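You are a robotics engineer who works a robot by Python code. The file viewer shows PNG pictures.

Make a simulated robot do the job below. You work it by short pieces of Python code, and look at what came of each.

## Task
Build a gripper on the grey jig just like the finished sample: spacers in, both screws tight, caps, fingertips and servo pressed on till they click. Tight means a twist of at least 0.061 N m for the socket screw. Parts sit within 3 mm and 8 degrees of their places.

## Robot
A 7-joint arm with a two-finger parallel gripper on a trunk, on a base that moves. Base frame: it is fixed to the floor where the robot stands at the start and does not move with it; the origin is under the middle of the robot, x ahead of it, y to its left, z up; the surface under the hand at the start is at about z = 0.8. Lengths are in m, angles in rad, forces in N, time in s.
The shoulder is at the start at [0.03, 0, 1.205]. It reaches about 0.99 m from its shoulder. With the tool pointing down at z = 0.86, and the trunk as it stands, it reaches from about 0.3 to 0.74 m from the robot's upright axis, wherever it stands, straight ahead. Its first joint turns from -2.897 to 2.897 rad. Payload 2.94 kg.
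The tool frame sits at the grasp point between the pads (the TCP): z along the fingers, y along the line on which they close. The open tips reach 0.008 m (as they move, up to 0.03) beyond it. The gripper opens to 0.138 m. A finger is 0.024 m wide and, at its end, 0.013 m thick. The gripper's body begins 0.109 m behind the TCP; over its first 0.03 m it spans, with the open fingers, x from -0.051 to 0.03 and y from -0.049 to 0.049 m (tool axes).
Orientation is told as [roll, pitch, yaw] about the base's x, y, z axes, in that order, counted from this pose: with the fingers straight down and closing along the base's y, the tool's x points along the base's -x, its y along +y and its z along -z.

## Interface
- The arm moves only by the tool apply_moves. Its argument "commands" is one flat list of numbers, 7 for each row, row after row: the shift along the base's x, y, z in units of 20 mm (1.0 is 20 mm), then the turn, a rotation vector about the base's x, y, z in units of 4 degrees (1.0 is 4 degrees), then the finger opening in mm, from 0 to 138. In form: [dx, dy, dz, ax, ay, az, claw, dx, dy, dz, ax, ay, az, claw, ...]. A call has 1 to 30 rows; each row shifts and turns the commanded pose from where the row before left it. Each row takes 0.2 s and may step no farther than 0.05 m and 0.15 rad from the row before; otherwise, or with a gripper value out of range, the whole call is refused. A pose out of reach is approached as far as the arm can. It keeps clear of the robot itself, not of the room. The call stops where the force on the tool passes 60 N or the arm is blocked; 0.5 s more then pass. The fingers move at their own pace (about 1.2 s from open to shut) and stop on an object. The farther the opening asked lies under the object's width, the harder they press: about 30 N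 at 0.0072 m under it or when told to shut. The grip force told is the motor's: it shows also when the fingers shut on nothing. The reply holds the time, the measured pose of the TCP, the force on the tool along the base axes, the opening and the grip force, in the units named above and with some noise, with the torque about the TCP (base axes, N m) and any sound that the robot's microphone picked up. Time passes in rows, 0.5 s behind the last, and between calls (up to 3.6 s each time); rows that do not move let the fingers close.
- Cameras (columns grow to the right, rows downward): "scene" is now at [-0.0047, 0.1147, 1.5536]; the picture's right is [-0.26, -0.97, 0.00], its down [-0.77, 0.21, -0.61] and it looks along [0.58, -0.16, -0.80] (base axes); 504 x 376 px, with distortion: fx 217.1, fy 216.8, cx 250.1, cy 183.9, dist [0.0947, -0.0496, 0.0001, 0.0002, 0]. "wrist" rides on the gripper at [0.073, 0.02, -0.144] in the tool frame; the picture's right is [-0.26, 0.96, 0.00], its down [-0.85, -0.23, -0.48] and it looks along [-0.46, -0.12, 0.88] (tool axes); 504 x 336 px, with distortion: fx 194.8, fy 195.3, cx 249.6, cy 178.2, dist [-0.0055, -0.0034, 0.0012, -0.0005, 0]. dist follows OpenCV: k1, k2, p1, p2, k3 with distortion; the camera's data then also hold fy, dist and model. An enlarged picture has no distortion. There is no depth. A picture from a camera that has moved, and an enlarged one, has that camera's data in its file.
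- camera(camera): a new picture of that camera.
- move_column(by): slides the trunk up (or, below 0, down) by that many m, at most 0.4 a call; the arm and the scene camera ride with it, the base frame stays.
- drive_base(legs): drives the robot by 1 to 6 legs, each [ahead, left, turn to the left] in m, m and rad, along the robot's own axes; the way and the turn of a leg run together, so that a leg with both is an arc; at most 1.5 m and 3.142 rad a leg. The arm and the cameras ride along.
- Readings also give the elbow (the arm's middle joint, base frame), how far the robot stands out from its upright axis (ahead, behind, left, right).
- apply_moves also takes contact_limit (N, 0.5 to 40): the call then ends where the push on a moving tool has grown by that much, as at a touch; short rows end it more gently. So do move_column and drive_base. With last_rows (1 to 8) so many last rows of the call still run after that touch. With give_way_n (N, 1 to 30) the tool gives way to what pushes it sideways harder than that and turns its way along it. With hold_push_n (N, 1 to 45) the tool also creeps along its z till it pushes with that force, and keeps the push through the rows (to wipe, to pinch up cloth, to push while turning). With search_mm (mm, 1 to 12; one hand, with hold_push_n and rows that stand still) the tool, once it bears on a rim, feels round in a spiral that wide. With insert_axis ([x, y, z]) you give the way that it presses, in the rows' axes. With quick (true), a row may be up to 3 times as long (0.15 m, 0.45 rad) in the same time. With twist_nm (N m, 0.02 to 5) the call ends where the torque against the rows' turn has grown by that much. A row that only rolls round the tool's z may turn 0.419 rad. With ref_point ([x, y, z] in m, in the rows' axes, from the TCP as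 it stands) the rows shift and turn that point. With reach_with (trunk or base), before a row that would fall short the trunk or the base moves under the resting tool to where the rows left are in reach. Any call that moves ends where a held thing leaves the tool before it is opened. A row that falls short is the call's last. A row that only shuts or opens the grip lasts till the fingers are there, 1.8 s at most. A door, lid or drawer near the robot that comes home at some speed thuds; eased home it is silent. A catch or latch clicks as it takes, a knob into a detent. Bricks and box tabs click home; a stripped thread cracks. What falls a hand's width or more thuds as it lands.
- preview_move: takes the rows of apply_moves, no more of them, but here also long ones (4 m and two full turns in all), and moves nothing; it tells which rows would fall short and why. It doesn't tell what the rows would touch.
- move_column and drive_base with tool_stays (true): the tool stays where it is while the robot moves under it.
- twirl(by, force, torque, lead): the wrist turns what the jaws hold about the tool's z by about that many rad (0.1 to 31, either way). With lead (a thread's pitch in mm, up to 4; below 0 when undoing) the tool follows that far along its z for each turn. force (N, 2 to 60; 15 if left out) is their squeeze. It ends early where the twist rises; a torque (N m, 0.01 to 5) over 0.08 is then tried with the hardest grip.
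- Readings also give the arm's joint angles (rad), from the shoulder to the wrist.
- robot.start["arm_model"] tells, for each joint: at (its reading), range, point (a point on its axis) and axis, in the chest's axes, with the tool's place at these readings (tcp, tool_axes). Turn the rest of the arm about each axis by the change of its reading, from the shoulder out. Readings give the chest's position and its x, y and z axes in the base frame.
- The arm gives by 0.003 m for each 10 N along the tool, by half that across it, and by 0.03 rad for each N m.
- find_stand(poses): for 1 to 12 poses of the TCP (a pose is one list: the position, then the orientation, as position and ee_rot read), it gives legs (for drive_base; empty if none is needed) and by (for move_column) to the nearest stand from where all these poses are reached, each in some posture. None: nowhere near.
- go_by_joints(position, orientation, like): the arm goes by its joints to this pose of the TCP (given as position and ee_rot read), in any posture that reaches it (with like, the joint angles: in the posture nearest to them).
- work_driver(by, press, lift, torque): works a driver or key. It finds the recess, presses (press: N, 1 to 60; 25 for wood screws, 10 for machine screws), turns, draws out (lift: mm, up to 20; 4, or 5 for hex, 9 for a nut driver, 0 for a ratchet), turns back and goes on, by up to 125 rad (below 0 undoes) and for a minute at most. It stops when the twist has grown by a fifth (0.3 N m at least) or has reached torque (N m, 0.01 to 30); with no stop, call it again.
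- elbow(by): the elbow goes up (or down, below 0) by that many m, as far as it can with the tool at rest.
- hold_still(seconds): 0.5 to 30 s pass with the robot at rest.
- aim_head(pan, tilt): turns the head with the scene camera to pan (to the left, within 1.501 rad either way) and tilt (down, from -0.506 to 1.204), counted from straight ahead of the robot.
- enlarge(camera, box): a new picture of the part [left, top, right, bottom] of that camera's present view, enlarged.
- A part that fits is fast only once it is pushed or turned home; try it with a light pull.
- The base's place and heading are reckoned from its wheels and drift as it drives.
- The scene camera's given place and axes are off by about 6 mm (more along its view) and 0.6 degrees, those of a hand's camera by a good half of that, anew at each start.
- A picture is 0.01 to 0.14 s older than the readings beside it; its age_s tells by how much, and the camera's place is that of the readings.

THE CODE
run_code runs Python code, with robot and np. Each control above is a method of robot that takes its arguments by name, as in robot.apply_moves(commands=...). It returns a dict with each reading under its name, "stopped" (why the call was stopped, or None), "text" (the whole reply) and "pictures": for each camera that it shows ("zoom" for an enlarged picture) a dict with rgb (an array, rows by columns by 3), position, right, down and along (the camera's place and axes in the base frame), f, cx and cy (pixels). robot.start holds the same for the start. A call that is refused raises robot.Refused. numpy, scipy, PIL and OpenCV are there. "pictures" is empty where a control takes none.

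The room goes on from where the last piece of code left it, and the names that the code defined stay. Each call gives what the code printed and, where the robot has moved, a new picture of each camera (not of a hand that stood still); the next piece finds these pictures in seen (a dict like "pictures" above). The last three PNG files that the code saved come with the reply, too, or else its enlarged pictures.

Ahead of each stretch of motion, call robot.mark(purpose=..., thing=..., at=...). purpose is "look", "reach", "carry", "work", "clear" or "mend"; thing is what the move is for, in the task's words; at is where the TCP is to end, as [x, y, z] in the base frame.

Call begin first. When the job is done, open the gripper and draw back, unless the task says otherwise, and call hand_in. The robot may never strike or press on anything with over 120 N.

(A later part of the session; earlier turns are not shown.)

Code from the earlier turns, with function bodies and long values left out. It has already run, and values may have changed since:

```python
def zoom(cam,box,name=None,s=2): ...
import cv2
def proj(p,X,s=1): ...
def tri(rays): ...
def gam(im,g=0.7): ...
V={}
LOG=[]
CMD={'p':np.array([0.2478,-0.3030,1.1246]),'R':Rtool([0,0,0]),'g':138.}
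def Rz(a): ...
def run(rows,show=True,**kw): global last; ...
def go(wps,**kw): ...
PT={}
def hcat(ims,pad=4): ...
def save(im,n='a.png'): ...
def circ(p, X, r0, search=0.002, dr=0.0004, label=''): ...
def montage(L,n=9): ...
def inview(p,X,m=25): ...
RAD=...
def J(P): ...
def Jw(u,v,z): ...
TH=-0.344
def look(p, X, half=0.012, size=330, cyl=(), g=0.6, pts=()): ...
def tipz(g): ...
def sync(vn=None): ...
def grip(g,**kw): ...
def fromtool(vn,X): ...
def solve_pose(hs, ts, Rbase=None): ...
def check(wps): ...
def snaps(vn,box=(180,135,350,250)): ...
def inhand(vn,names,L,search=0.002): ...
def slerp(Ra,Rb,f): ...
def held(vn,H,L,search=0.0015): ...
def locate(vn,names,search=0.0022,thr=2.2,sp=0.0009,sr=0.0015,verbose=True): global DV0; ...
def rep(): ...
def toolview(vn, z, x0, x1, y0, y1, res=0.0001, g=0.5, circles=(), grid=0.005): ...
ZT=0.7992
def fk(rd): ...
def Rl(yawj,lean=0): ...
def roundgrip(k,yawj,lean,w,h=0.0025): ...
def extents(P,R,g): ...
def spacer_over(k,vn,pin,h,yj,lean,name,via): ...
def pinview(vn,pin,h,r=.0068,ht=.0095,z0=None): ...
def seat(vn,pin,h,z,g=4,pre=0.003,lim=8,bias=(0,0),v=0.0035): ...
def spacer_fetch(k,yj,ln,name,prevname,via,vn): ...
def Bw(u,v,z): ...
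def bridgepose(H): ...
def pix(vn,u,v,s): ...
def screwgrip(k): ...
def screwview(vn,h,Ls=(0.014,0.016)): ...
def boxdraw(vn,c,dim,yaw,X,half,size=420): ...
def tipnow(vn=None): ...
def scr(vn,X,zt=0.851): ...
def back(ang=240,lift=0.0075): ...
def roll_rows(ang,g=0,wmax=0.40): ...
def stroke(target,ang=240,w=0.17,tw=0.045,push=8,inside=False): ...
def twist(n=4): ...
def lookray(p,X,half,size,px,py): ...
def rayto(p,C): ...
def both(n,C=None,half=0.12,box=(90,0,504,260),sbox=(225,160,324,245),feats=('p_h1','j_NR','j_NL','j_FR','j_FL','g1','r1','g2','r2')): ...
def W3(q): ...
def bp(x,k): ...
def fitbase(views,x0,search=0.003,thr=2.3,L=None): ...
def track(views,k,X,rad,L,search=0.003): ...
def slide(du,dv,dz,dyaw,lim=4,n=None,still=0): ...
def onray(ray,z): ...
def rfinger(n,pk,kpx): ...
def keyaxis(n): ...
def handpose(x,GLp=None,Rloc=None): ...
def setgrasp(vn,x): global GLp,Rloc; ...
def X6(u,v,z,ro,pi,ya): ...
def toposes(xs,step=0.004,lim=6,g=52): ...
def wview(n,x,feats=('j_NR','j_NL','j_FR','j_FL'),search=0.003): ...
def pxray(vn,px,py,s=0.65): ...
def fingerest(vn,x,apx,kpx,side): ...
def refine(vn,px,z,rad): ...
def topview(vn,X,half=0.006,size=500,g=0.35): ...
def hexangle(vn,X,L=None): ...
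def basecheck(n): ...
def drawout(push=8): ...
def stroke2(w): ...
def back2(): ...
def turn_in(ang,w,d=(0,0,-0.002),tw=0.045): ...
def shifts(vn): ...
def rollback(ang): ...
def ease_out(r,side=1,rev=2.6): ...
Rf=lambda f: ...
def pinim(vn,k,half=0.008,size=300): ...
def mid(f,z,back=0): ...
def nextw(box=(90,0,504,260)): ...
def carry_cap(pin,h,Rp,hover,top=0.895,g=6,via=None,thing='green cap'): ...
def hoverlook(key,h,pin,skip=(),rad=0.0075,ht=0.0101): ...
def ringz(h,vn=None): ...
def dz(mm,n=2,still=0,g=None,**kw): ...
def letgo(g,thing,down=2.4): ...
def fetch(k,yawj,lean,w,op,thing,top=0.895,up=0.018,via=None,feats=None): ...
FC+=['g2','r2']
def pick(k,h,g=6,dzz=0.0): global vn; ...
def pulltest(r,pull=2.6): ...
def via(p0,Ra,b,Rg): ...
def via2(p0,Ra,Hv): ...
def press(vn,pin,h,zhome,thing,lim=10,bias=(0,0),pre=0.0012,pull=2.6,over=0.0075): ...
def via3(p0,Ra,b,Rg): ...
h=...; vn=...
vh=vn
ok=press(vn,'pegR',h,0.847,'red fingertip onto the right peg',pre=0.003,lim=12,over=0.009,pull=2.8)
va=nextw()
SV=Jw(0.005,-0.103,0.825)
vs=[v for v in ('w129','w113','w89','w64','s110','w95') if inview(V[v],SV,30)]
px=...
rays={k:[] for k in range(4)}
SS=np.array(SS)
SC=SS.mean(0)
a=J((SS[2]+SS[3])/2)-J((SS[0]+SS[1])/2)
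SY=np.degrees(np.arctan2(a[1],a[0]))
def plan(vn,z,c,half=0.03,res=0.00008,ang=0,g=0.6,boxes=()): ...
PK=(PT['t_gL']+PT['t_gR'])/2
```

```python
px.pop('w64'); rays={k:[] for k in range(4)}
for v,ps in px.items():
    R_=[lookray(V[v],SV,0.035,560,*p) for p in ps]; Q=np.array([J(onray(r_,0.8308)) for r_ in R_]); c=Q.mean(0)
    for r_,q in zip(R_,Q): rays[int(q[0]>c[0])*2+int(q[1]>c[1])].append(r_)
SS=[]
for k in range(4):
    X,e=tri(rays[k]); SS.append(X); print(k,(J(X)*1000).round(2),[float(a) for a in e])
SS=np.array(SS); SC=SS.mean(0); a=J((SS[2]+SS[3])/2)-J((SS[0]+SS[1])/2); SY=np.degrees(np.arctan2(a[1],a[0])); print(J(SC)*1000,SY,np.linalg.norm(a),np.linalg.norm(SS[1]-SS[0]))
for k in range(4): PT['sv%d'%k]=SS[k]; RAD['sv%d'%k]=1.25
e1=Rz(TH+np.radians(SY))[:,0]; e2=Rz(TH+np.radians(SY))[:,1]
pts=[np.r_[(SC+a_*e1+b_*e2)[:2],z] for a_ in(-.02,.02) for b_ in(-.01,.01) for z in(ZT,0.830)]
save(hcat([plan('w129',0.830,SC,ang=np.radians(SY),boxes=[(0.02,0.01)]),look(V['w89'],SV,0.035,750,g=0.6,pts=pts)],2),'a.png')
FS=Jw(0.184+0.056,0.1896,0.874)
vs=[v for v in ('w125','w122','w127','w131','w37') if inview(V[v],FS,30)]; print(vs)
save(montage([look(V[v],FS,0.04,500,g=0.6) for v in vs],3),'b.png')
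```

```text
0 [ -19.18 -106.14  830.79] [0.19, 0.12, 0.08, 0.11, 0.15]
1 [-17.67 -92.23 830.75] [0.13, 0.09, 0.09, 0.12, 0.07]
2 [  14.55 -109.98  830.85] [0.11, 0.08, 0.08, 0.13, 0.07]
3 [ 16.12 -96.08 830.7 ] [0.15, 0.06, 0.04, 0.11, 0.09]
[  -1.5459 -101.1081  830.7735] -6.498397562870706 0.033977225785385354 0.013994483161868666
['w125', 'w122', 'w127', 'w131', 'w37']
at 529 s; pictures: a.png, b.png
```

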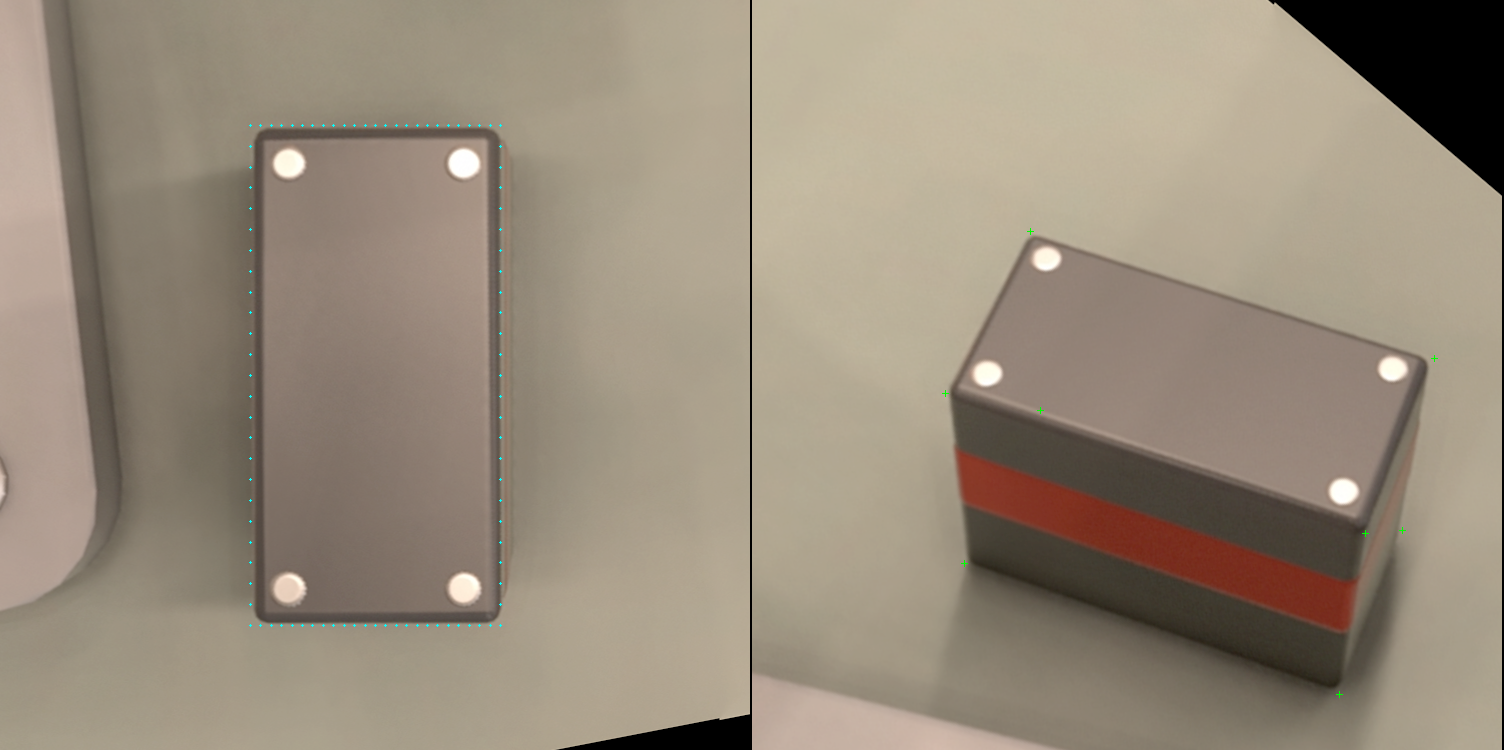

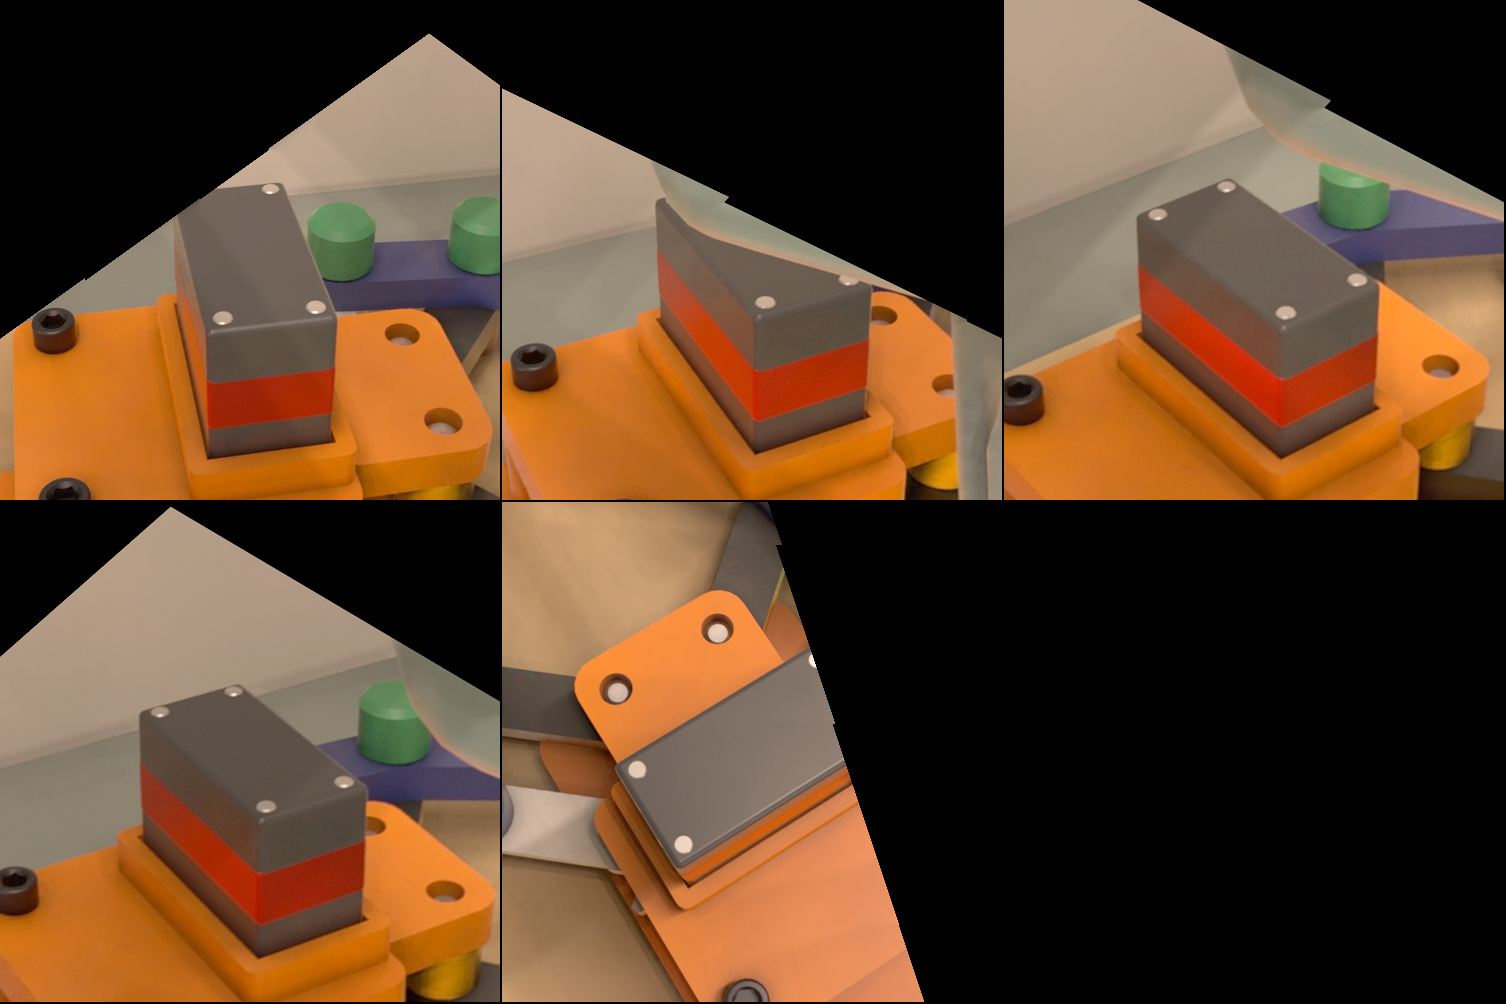

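```python
letgo(28,'red fingertip',down=3.2); sync()
Rg=Rl(SY,0); G=np.r_[SC[:2],0.8142+tipz(20)]; b=G+[0,0,0.022]
p0=CMD['p'].copy(); Ra=CMD['R'].copy()
def mid(f,z): q=p0+f*(b-p0); q[2]=z; return q
W=[(p0+[0,0,0.02],Ra,28,0.012),(mid(0.2,0.9),slerp(Ra,Rg,0.15),28),(mid(0.65,0.9),slerp(Ra,Rg,0.75),28),(mid(0.96,0.878),Rg,28,0.03),(b,Rg,28,0.018),(G,Rg,28,0.009)]
check(W); robot.mark(purpose='reach',thing='servo',at=list(G)); r=go(W); rep()
vn=nextw(); L=locate(vn,['j_NR','j_NL','j_FR','p_h1','t_gL','t_gR','t_lL','t_lR'],thr=2.0); Hs=inhand(vn,['sv0','sv1','sv2','sv3'],L)
save(montage(L),'a.png'); save(toolview(vn,Hs['sv0'][2],-0.03,0.035,-0.03,0.03),'b.png')
```

```text
13 rows: every row is in reach
t: 532.3 | position: [0.3626, -0.1516, 0.8454] | ee_rot: [-0.002, -0.007, -0.454] | force: [0.1, -0.6, -0.3] | wrist_torque: [-0.01, 0.01, -0.03] | gripper_width: 0.0278 | grasp_force: 0.1 | joints allow a turn about the tool's z of: [4.363, -4.189]
  cmd [ 0.3612 -0.1514  0.8437]  meas-cmd mm [ 1.3959 -0.2158  1.6586]  rot err mrad [-4.8766 -5.4054  3.4114]
  est [ 0.3619 -0.152   0.8439] J [  -0.7 -101.4  843.9] est-cmd [ 0.72 -0.57  0.14] [-3.4 -6.6  4.9] chest [0.0643, 0.0013, 1.2055] base [0.0646, 0.0015, -0.002]
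w133 dv [-0.36 -0.94  0.64  1.37 -0.13 -1.16] {'j_NR': [1.14, -0.03], 'j_NL': [0.62, -0.12], 'p_h1': [-0.13, -0.19], 't_gL': [0.18, 0.03], 't_gR': [-0.09, 0.14], 't_lL': [-0.18, 0.03], 't_lR': [-0.04, 0.04]}
sv0 moved [-0.52 -0.52  0.  ] tool [18.2  -6.98 13.59] score 3.32
sv1 moved [-0.45 -0.52  0.  ] tool [18.15  7.05 13.64] score 3.40
sv2 moved [-0.44 -0.51  0.  ] tool [-15.82  -7.06  13.77] score 3.55
sv3 moved [-0.29 -0.5   0.  ] tool [-15.98   7.    13.93] score 3.49
at 532 s; pictures: scene, wrist, a.png, b.png
```

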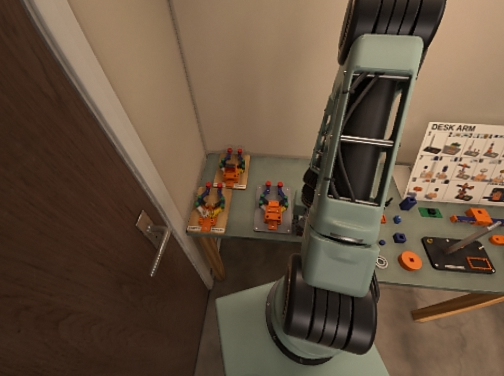

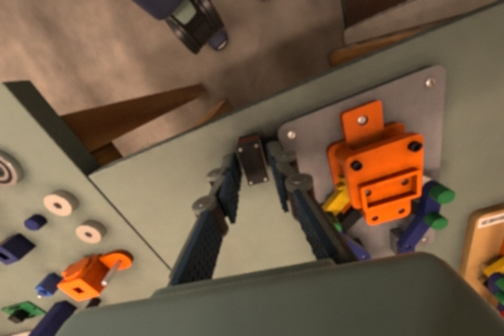

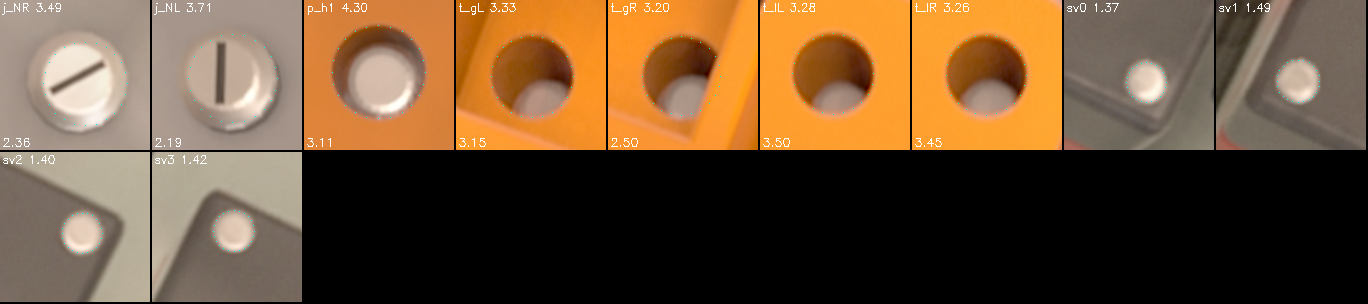

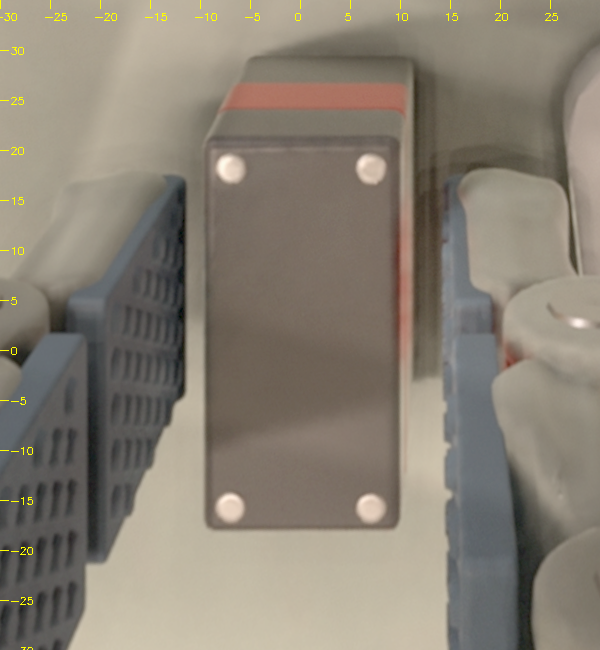

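```python
r=grip(10)
v=nextw((170,90,340,230)); L=[]; Hs=held(v,Hs,L,search=0.0015)
hs=np.array([Hs['sv%d'%k] for k in range(4)]); print((hs*1000).round(2),hs.mean(0)*1000)
PYAW=np.radians(-0.35)
def svtargets(z):
    # servo turned from yaw SY to -90+PYAW
    ang=np.radians(-90)+PYAW-np.radians(SY); return np.array([np.r_[(PKc+Rz(ang)@(SS[k]-SC))[:2],z] for k in range(4)])
PKc=Jw(0.056,0.0,0)
Hv,Rp,yw=solve_pose(hs,svtargets(0.8852)); print(J(Hv),np.degrees(yw-TH))
p0=CMD['p'].copy(); Ra=CMD['R'].copy()
def mid(f,z): q=p0+f*(Hv-p0); q[2]=z; return q
W=[(p0+[0,0,0.022],Ra,10,0.014),(mid(0.08,0.893),slerp(Ra,Rp,0.15),10,0.026),(mid(0.35,0.912),slerp(Ra,Rp,0.45),10),(mid(0.93,0.909),slerp(Ra,Rp,0.97),10),(Hv,Rp,10,0.008)]
check(W); robot.mark(purpose='carry',thing='servo',at=list(Hv-[0,0,0.011])); r=go(W); rep()
vn=nextw(); L=locate(vn,['j_NR','j_NL','j_FR','j_FL','p_h1','t_lL','t_lR'],thr=2.0); Hs=held(vn,Hs,L,search=0.0012)
hs=np.array([Hs['sv%d'%k] for k in range(4)]); Wp=fromtool(vn,hs); print('off',np.array([J(a)-J(b) for a,b in zip(Wp,svtargets(0.8852))]).round(5)*1000)
save(montage(L),'a.png')
pts=[Jw(0.056+a_,b_,0.8495) for a_ in(-.0105,.0105) for b_ in(-.0206,.0206)]
save(look(V[vn],Jw(0.056,0.005,0.855),0.035,900,g=0.6,pts=pts),'b.png')
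```

```text
t: 533.0 | position: [0.3627, -0.1516, 0.8452] | ee_rot: [-0.002, -0.007, -0.454] | force: [0.5, -0.2, -0.8] | mean force: [-0.2, 0.21, -0.22] | wrist_torque: [-0.01, 0.01, 0.04] | gripper_width: 0.0201 | grasp_force: 27.4 | joints allow a turn about the tool's z of: [4.363, -4.189]
  cmd [ 0.3612 -0.1514  0.8437]  meas-cmd mm [ 1.4959 -0.2158  1.4586]  rot err mrad [-4.8766 -5.4054  3.4114]
sv0 slip [-0.08  0.57  0.  ] J [ -18.88 -106.43  830.03] 3.41
sv1 slip [-0.04  0.65 -0.  ] J [-17.34 -92.41 829.97] 3.28
sv2 slip [-0.16  0.69  0.  ] J [  15.02 -110.08  830.17] 3.56
sv3 slip [-0.1  0.7 -0. ] J [ 16.65 -96.1  829.98] 3.49
[[ 18.12  -6.41  13.59]
 [ 18.1    7.69  13.64]
 [-15.98  -6.36  13.77]
 [-16.08   7.71  13.93]] [ 1.0402  0.6563 13.7329]
[ 0.0553 -0.001   0.8989] -90.33358942478529
16 rows: every row is in reach
t: 536.8 | position: [0.4494, -0.0761, 0.9009] | ee_rot: [-0.008, 0.001, -1.92] | force: [-0.4, -0.1, -0.6] | wrist_torque: [0.0, -0.02, -0.01] | gripper_width: 0.0201 | grasp_force: 26.1 | joints allow a turn about the tool's z of: [2.443, -5.76]
  cmd [ 0.4485 -0.0764  0.8989]  meas-cmd mm [0.8952 0.2596 1.9671]  rot err mrad [3.6791 7.1739 0.6226]
  est [ 0.4483 -0.0781  0.8987] J [ 55.8  -2.7 898.7] est-cmd [-0.18 -1.73 -0.23] [0.2 6.5 0.6] chest [0.0643, 0.0012, 1.2058] base [0.0646, 0.0015, -0.002]
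w135 dv [ 0.    0.02  1.24  0.77 -2.12 -0.65] {'j_NL': [-0.65, -0.36], 'j_FR': [0.36, -0.42], 'j_FL': [0.33, -0.34], 'p_h1': [0.04, -0.32], 't_lL': [-0.05, 0.29], 't_lR': [-0.03, 0.33]}
sv0 slip [-0.17 -0.63  0.  ] J [ 48.74  16.06 886.37] 3.58
sv1 slip [-0.23 -0.8   0.  ] J [ 62.67  15.9  886.26] 3.63
sv2 slip [-0.04 -0.7   0.  ] J [ 48.51 -17.91 886.21] 3.71
sv3 slip [-0.02 -0.79  0.  ] J [ 62.49 -18.07 885.99] 3.71
off [[-0.37 -0.94  1.17]
 [-0.43 -1.08  1.06]
 [-0.4  -0.95  1.01]
 [-0.39 -1.05  0.79]]
at 537 s; pictures: scene, wrist, a.png, b.png
```

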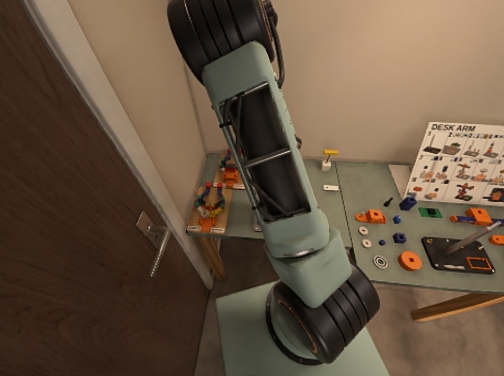

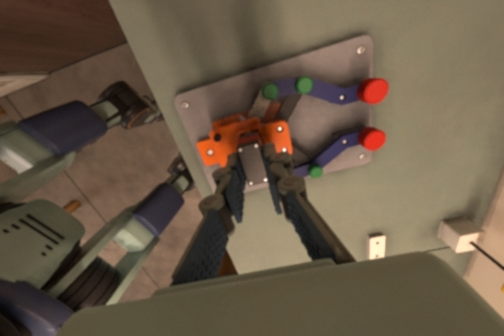

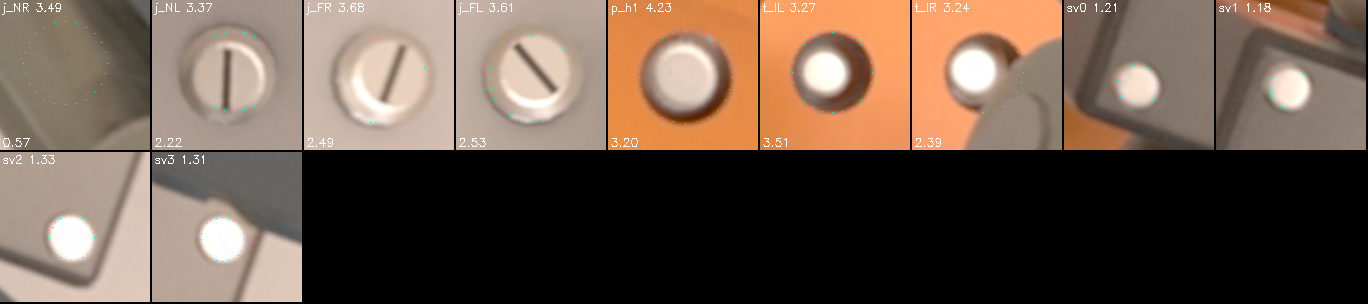

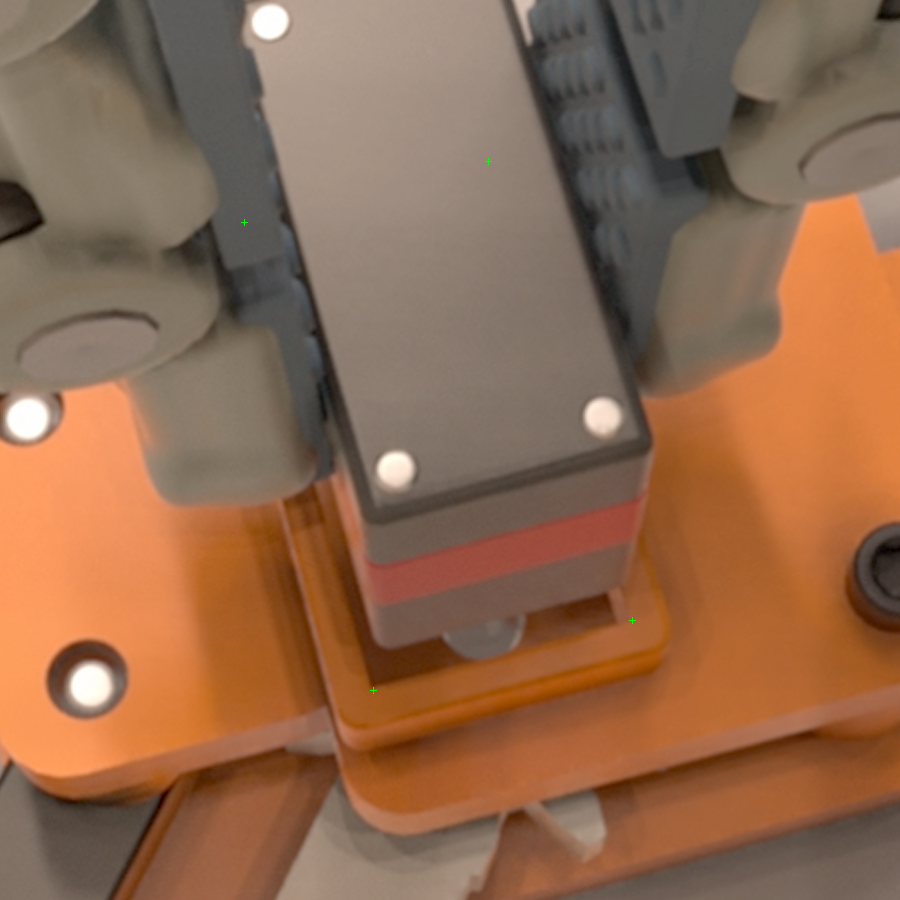

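```python
sync(vn); Rc=CMD['R'].copy(); hc=hs.mean(0)
hb=hc+np.array([0,0,0.028]); hb[0]+=0.028*0.007   # centre of the lower part of the servo
PKc=Jw(0.0561,-0.0001,0)
Pt=np.r_[PKc[:2],0.874-0.028]-Rc@hb; print((Pt-CMD['p'])*1000)
robot.mark(purpose='work',thing='servo into the bridge pocket',at=list(Pt))
mid_=np.r_[Pt[:2],CMD['p'][2]-0.002]
r=go([(mid_,Rc,10,0.002),(Pt-[0,0,0.007],Rc,10,0.003)],contact_limit=12); rep(); print(ringz(hc))
```

```text
[  0.8281   0.4741 -12.206 ]
t: 539.0 | position: [0.4509, -0.0765, 0.8904] | ee_rot: [-0.002, -0.006, -1.919] | force: [-0.8, -0.7, 0.6] | wrist_torque: [-0.1, -0.04, 0.0] | gripper_width: 0.0201 | grasp_force: 27.2 | joints allow a turn about the tool's z of: [2.443, -5.76] | heard: snap | stopped in row 8: the force on the tool changed by as much as was asked; the commanded pose now lies on the row's line, as far along as the tool got
  cmd [ 0.4509 -0.0765  0.8904]  meas-cmd mm [0. 0. 0.]  rot err mrad [-5.9047 -0.4591  1.6899]
  est [ 0.4498 -0.0765  0.8879] J [ 56.6  -0.8 887.9] est-cmd [-1.14 -0.02 -2.5 ] [-5.9 -0.5  3. ] chest [0.0644, 0.0013, 1.2057] base [0.0646, 0.0015, -0.002]
[ 56.4765   0.0846 874.1608]
at 539 s; pictures: scene, wrist
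```

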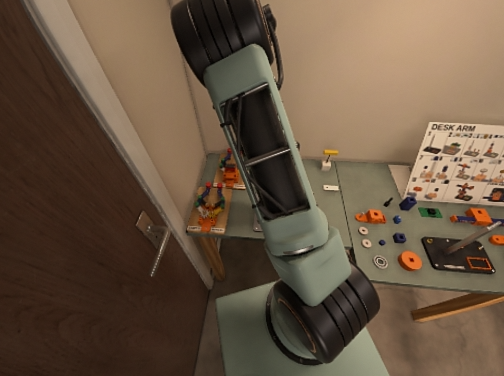

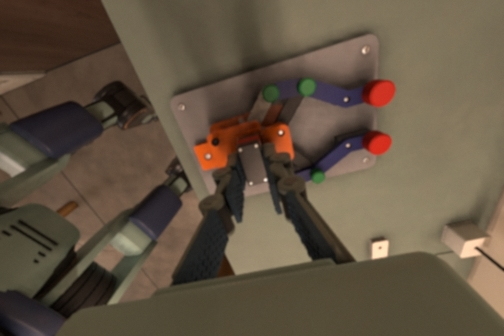

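```python
va=nextw((150,60,360,230))
r=dz(2.9,2,still=4); print(ringz(hc))
vb=nextw((150,60,360,230))
save(hcat([toolview(v,0.04,-0.01,0.045,-0.045,0.045) for v in (va,vb)],2),'a.png')
```

```text
t: 540.2 | position: [0.4513, -0.0765, 0.8916] | ee_rot: [-0.008, -0.006, -1.922] | force: [-0.9, -0.2, -2.4] | mean force: [-0.66, 0.29, -2.39] | wrist_torque: [0.01, 0.08, 0.04] | gripper_width: 0.0201 | grasp_force: 27.2 | joints allow a turn about the tool's z of: [2.443, -5.76]
  cmd [ 0.4509 -0.0765  0.8933]  meas-cmd mm [ 0.4  0.  -1.7]  rot err mrad [-3.8449  5.1848 -1.3299]
[ 55.7937   0.153  876.0927]
at 540 s; pictures: scene, wrist, a.png
```

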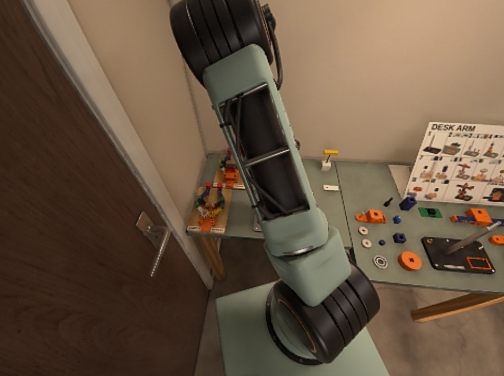

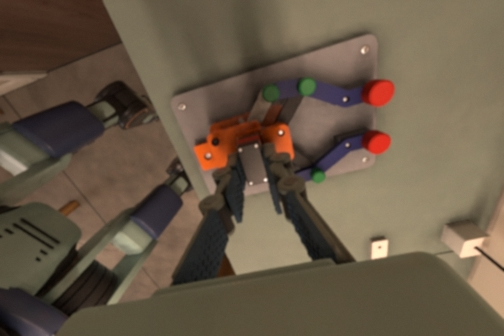

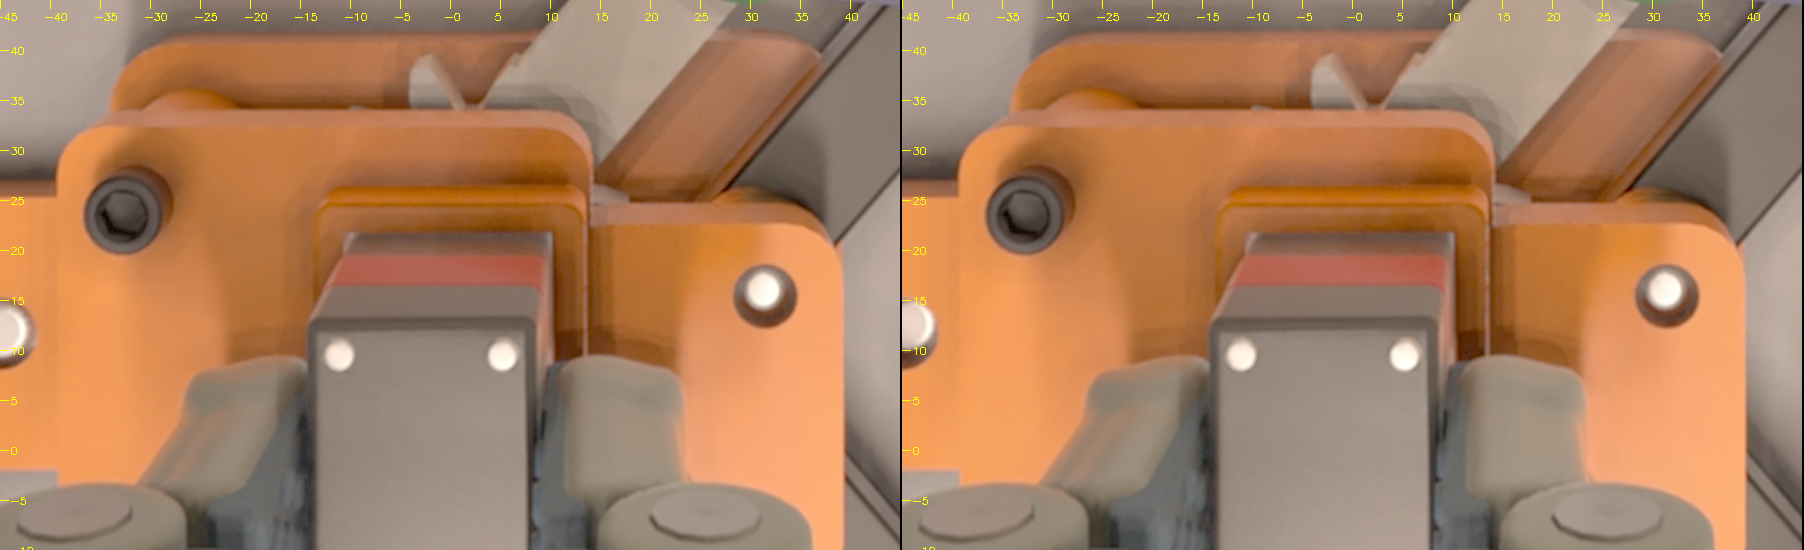

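```python
E=Jw(0.04,-0.135,0.965)
robot.mark(purpose='clear',thing='servo',at=list(E))
r=run([[0,0,-1.8/20,0,0,0,10],[0,0,-1.5/20,0,0,0,10],[0,0,0,0,0,0,30]]); sync()
p0=CMD['p'].copy(); Ra=CMD['R'].copy(); Re=Rl(0,0)
def mid(f,z): q=p0+f*(E-p0); q[2]=z; return q
W=[(p0+[0,0,0.028],Ra,32,0.014),(mid(0.2,0.945),slerp(Ra,Re,0.2),45),(E,Re,80)]
check(W); r=go(W); rep()
vn=nextw((90,0,504,280)); L=locate(vn,['j_NR','j_NL','j_FR','j_FL','p_h1','t_lL','t_lR'],thr=2.0)
snaps('sF',(180,135,350,250))
save(look(V['sF'],Jw(0.13,0.11,0.83),0.26,1300,g=0.6),'a.png'); save(look(V[vn],Jw(0.085,0,0.835),0.115,1200,g=0.6),'b.png')
```

```text
t: 541.1 | position: [0.4513, -0.0752, 0.8885] | ee_rot: [-0.006, -0.006, -1.919] | force: [-0.8, -0.5, -0.7] | wrist_torque: [0.0, -0.01, 0.02] | gripper_width: 0.0301 | grasp_force: 0.0 | joints allow a turn about the tool's z of: [2.443, -5.76]
  cmd [ 0.4509 -0.0765  0.89  ]  meas-cmd mm [ 0.4  1.3 -1.5]  rot err mrad [-4.5367  3.2996  1.6767]
16 rows: every row is in reach
t: 545.0 | position: [0.3893, -0.1979, 0.9655] | ee_rot: [0.0, 0.003, -0.346] | force: [0.0, -0.4, -0.6] | wrist_torque: [0.03, -0.01, -0.02] | gripper_width: 0.0828 | grasp_force: 0.6 | joints allow a turn about the tool's z of: [4.363, -3.84]
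  cmd [ 0.3889 -0.1973  0.965 ]  meas-cmd mm [ 0.4142 -0.598   0.5   ]  rot err mrad [ 1.0146  2.8232 -2.    ]
  est [ 0.3882 -0.1974  0.9646] J [  39.4 -135.3  964.6] est-cmd [-0.65 -0.08 -0.37] [-2.1  3.8 -1.8] chest [0.0643, 0.001, 1.2058] base [0.0646, 0.0015, -0.002]
w138 dv [ 0.48 -0.47  0.71  1.28 -1.3   0.95] {'j_NR': [0.02, 0.13], 'j_NL': [0.68, -0.28], 'j_FR': [0.79, 0.08], 'j_FL': [0.26, 0.22], 'p_h1': [-0.12, -0.09], 't_lL': [-0.12, 0.06], 't_lR': [-0.04, 0.05]}
at 545 s; pictures: scene, wrist, a.png, b.png
```

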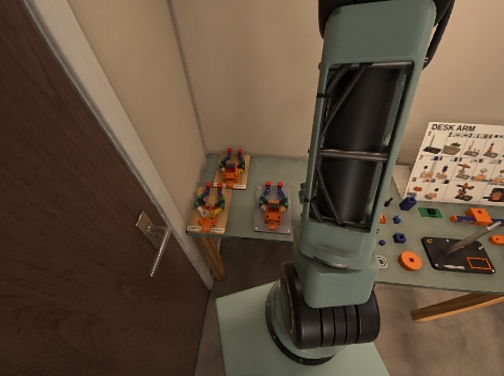

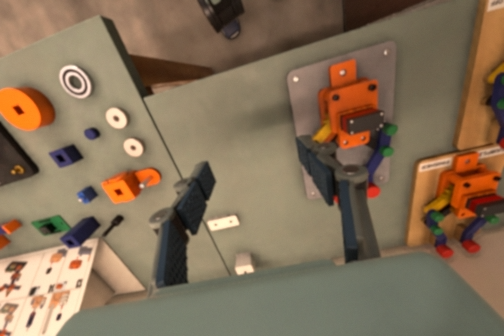

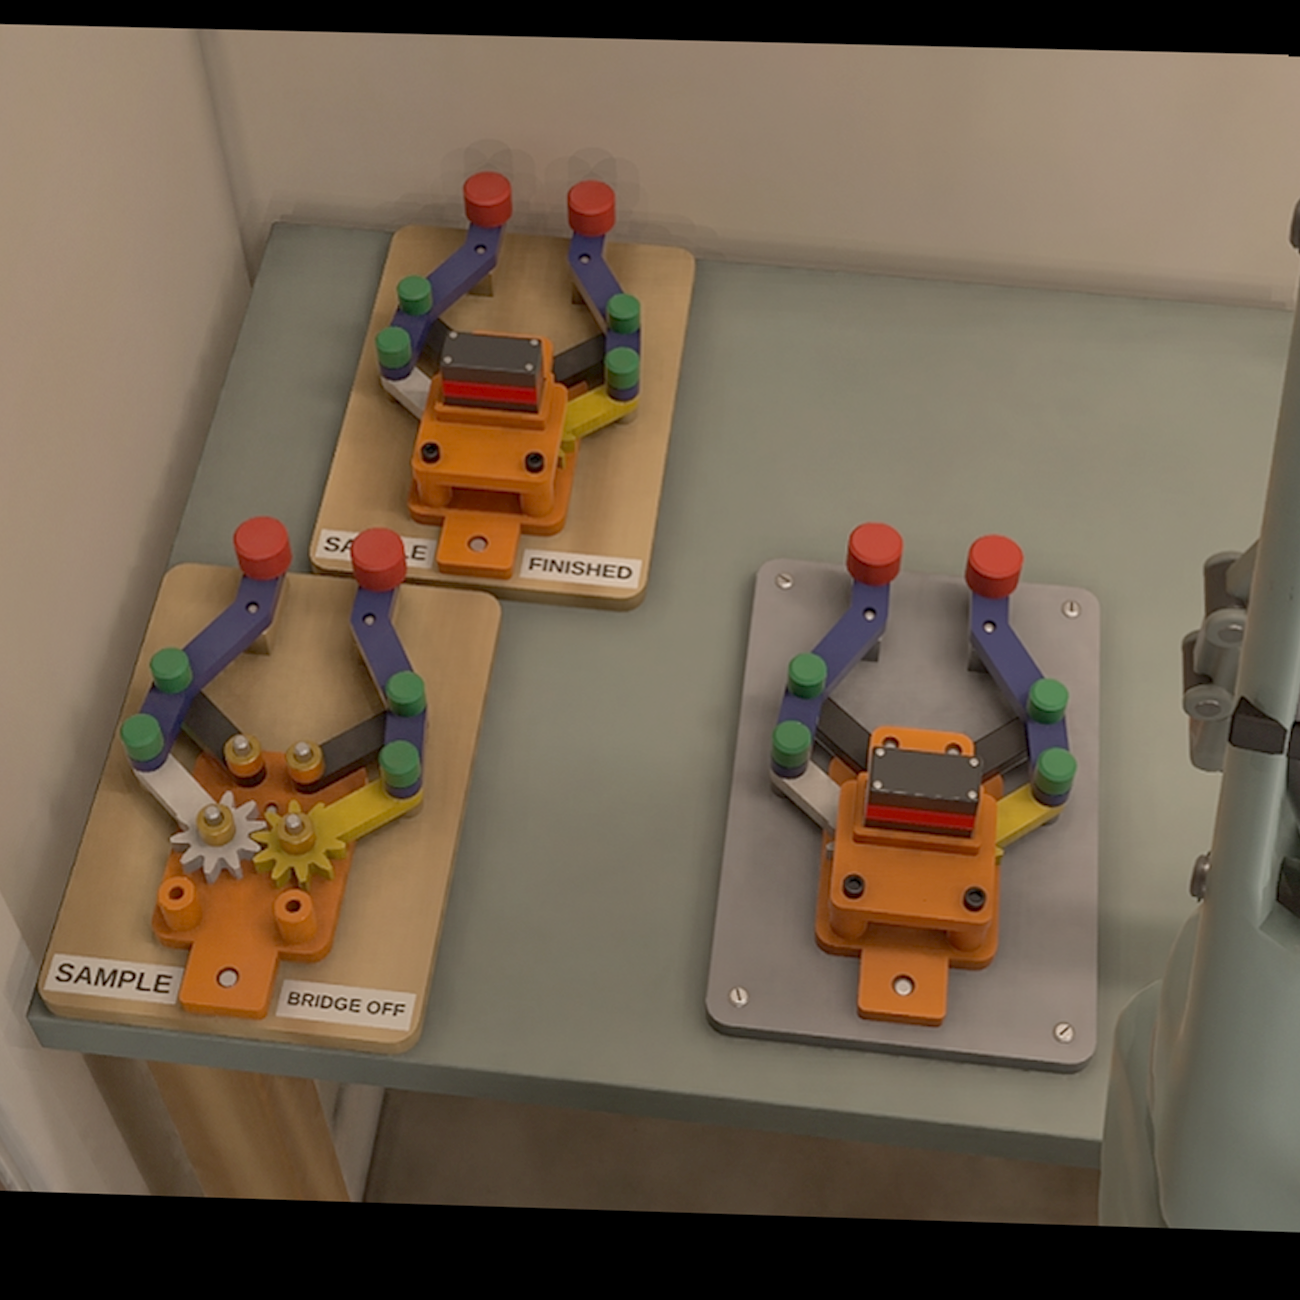

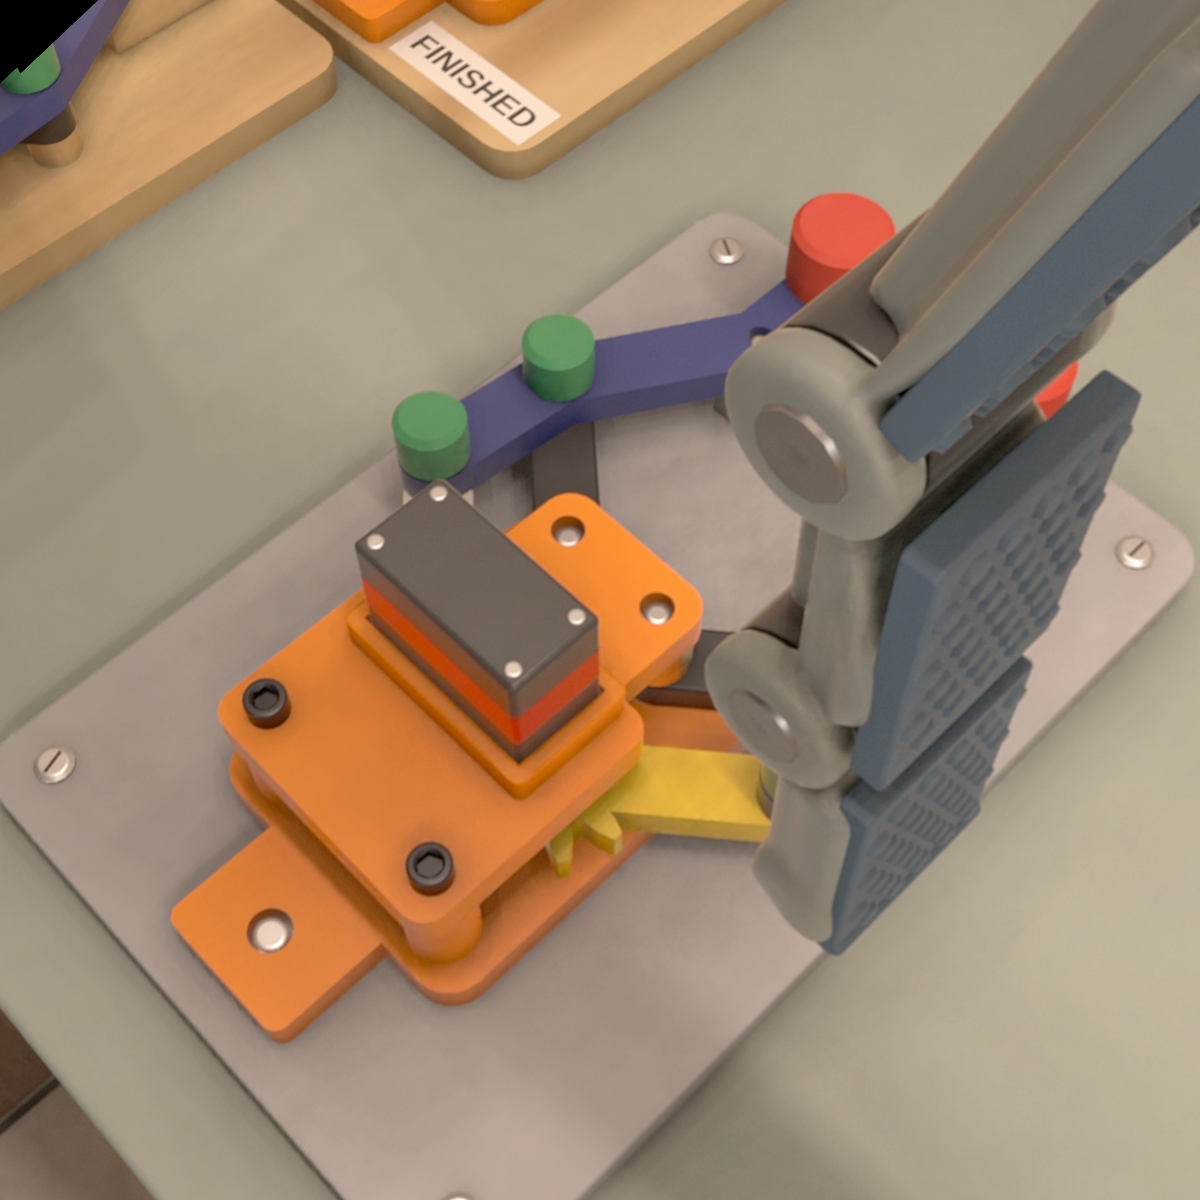

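```python
print([(l['t'],[x for x in l['text'].split('\n') if x.startswith('heard')]) for l in LOG if 'text' in l and 'heard' in l['text']])
loc={'capRr':(86.1,-51,843.3,7.5),'capRf':(118.3,-47.5,843.3,7.5),'capLr':(86.2,50.3,843.3,7.5),'capLf':(118.6,46.8,843.3,7.5),'tipR':(180,-24.3,847.3,11),'tipL':(180,23.7,847.3,11),'tail':(0,0,815.8,4.15),'sv1':(49,17,874,1.3),'sv2':(63,17,874,1.3),'sv3':(49,-17,874,1.3),'sv4':(63,-17,874,1.3),'kL':(156,23.7,832.8,2.7),'kR':(156,-24.3,832.8,2.7)}
L=[]
for k,(u,v,z,rad) in loc.items():
    X=Jw(u/1000,v/1000,z/1000); C,_,s,vis=circ(V['sF'],X,rad/1000,0.003,0.0003,k); L.append(vis)
    Y=Jw(u/1000+0.184,v/1000+0.1896,z/1000+0.0013); D,_,s2,vis=circ(V['sF'],Y,rad/1000,0.003,0.0003,'S'+k); L.append(vis)
    print(k,'mine',((J(C)-J(X))*1000).round(1)[:2],'sample',((J(D)-J(Y))*1000).round(1)[:2])
save(montage(L,10),'a.png')
save(hcat([topview(vn,Jw(0.023,0.022,0.848)),topview(vn,Jw(0.023,-0.022,0.848)),topview('w136',Jw(0.023,0.022,0.848))],2),'b.png')
a=look(V['w132'],np.r_[PT['key_h'][:2],0.86],0.07,600,g=0.7) if inview(V['w132'],PT['key_h'],5) else None
z=zoom('wrist',[200,235,290,295]); save(gam(z['rgb'],0.7),'c.png')
```

```text
[(472.4, ['heard: snap']), (482.8, ['heard: snap']), (497.1, ['heard: snap']), (506.7, ['heard: snap']), (516.5, ['heard: snap']), (527.5, ['heard: snap']), (539.0, ['heard: snap'])]
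capRr mine [0.6 0. ] sample [0.  0.7]
capRf mine [0.2 0.3] sample [-0.4  0.5]
capLr mine [ 0.7 -0.2] sample [-0.2 -0.1]
capLf mine [ 0.5 -0.1] sample [-0.9 -0.1]
tipR mine [0.5 0.2] sample [-0.4  0.2]
tipL mine [1.2 0.5] sample [-0.4  0. ]
tail mine [ 1.5 -0. ] sample [0.4 0.1]
sv1 mine [1.3 0.6] sample [0.7 0.2]
sv2 mine [1.3 0.5] sample [0.8 0.3]
sv3 mine [1.2 0.5] sample [0.9 0.2]
sv4 mine [1.2 0.4] sample [0.6 0.1]
kL mine [-0.7  0.2] sample [-0.7 -0. ]
kR mine [-0.6 -0.5] sample [-1.3 -0.9]
at 545 s; pictures: a.png, b.png, c.png
```

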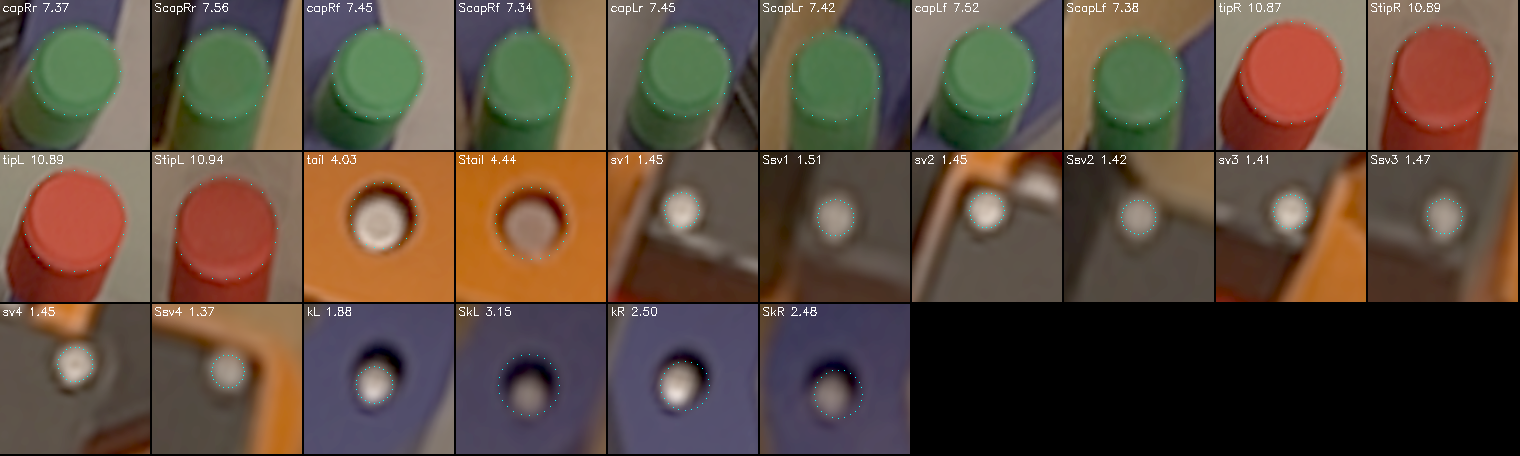

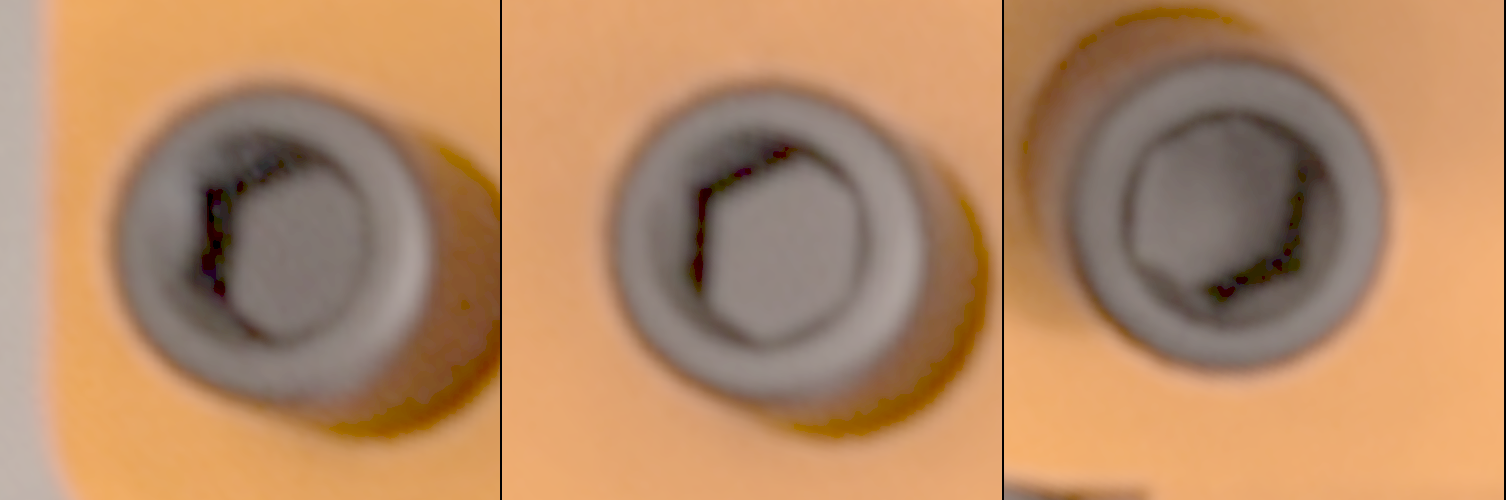

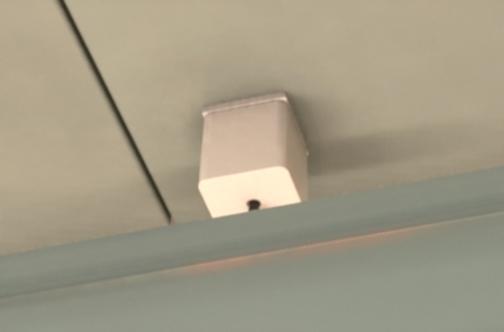

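Request:
hand_in()

```text
Handed in.
```

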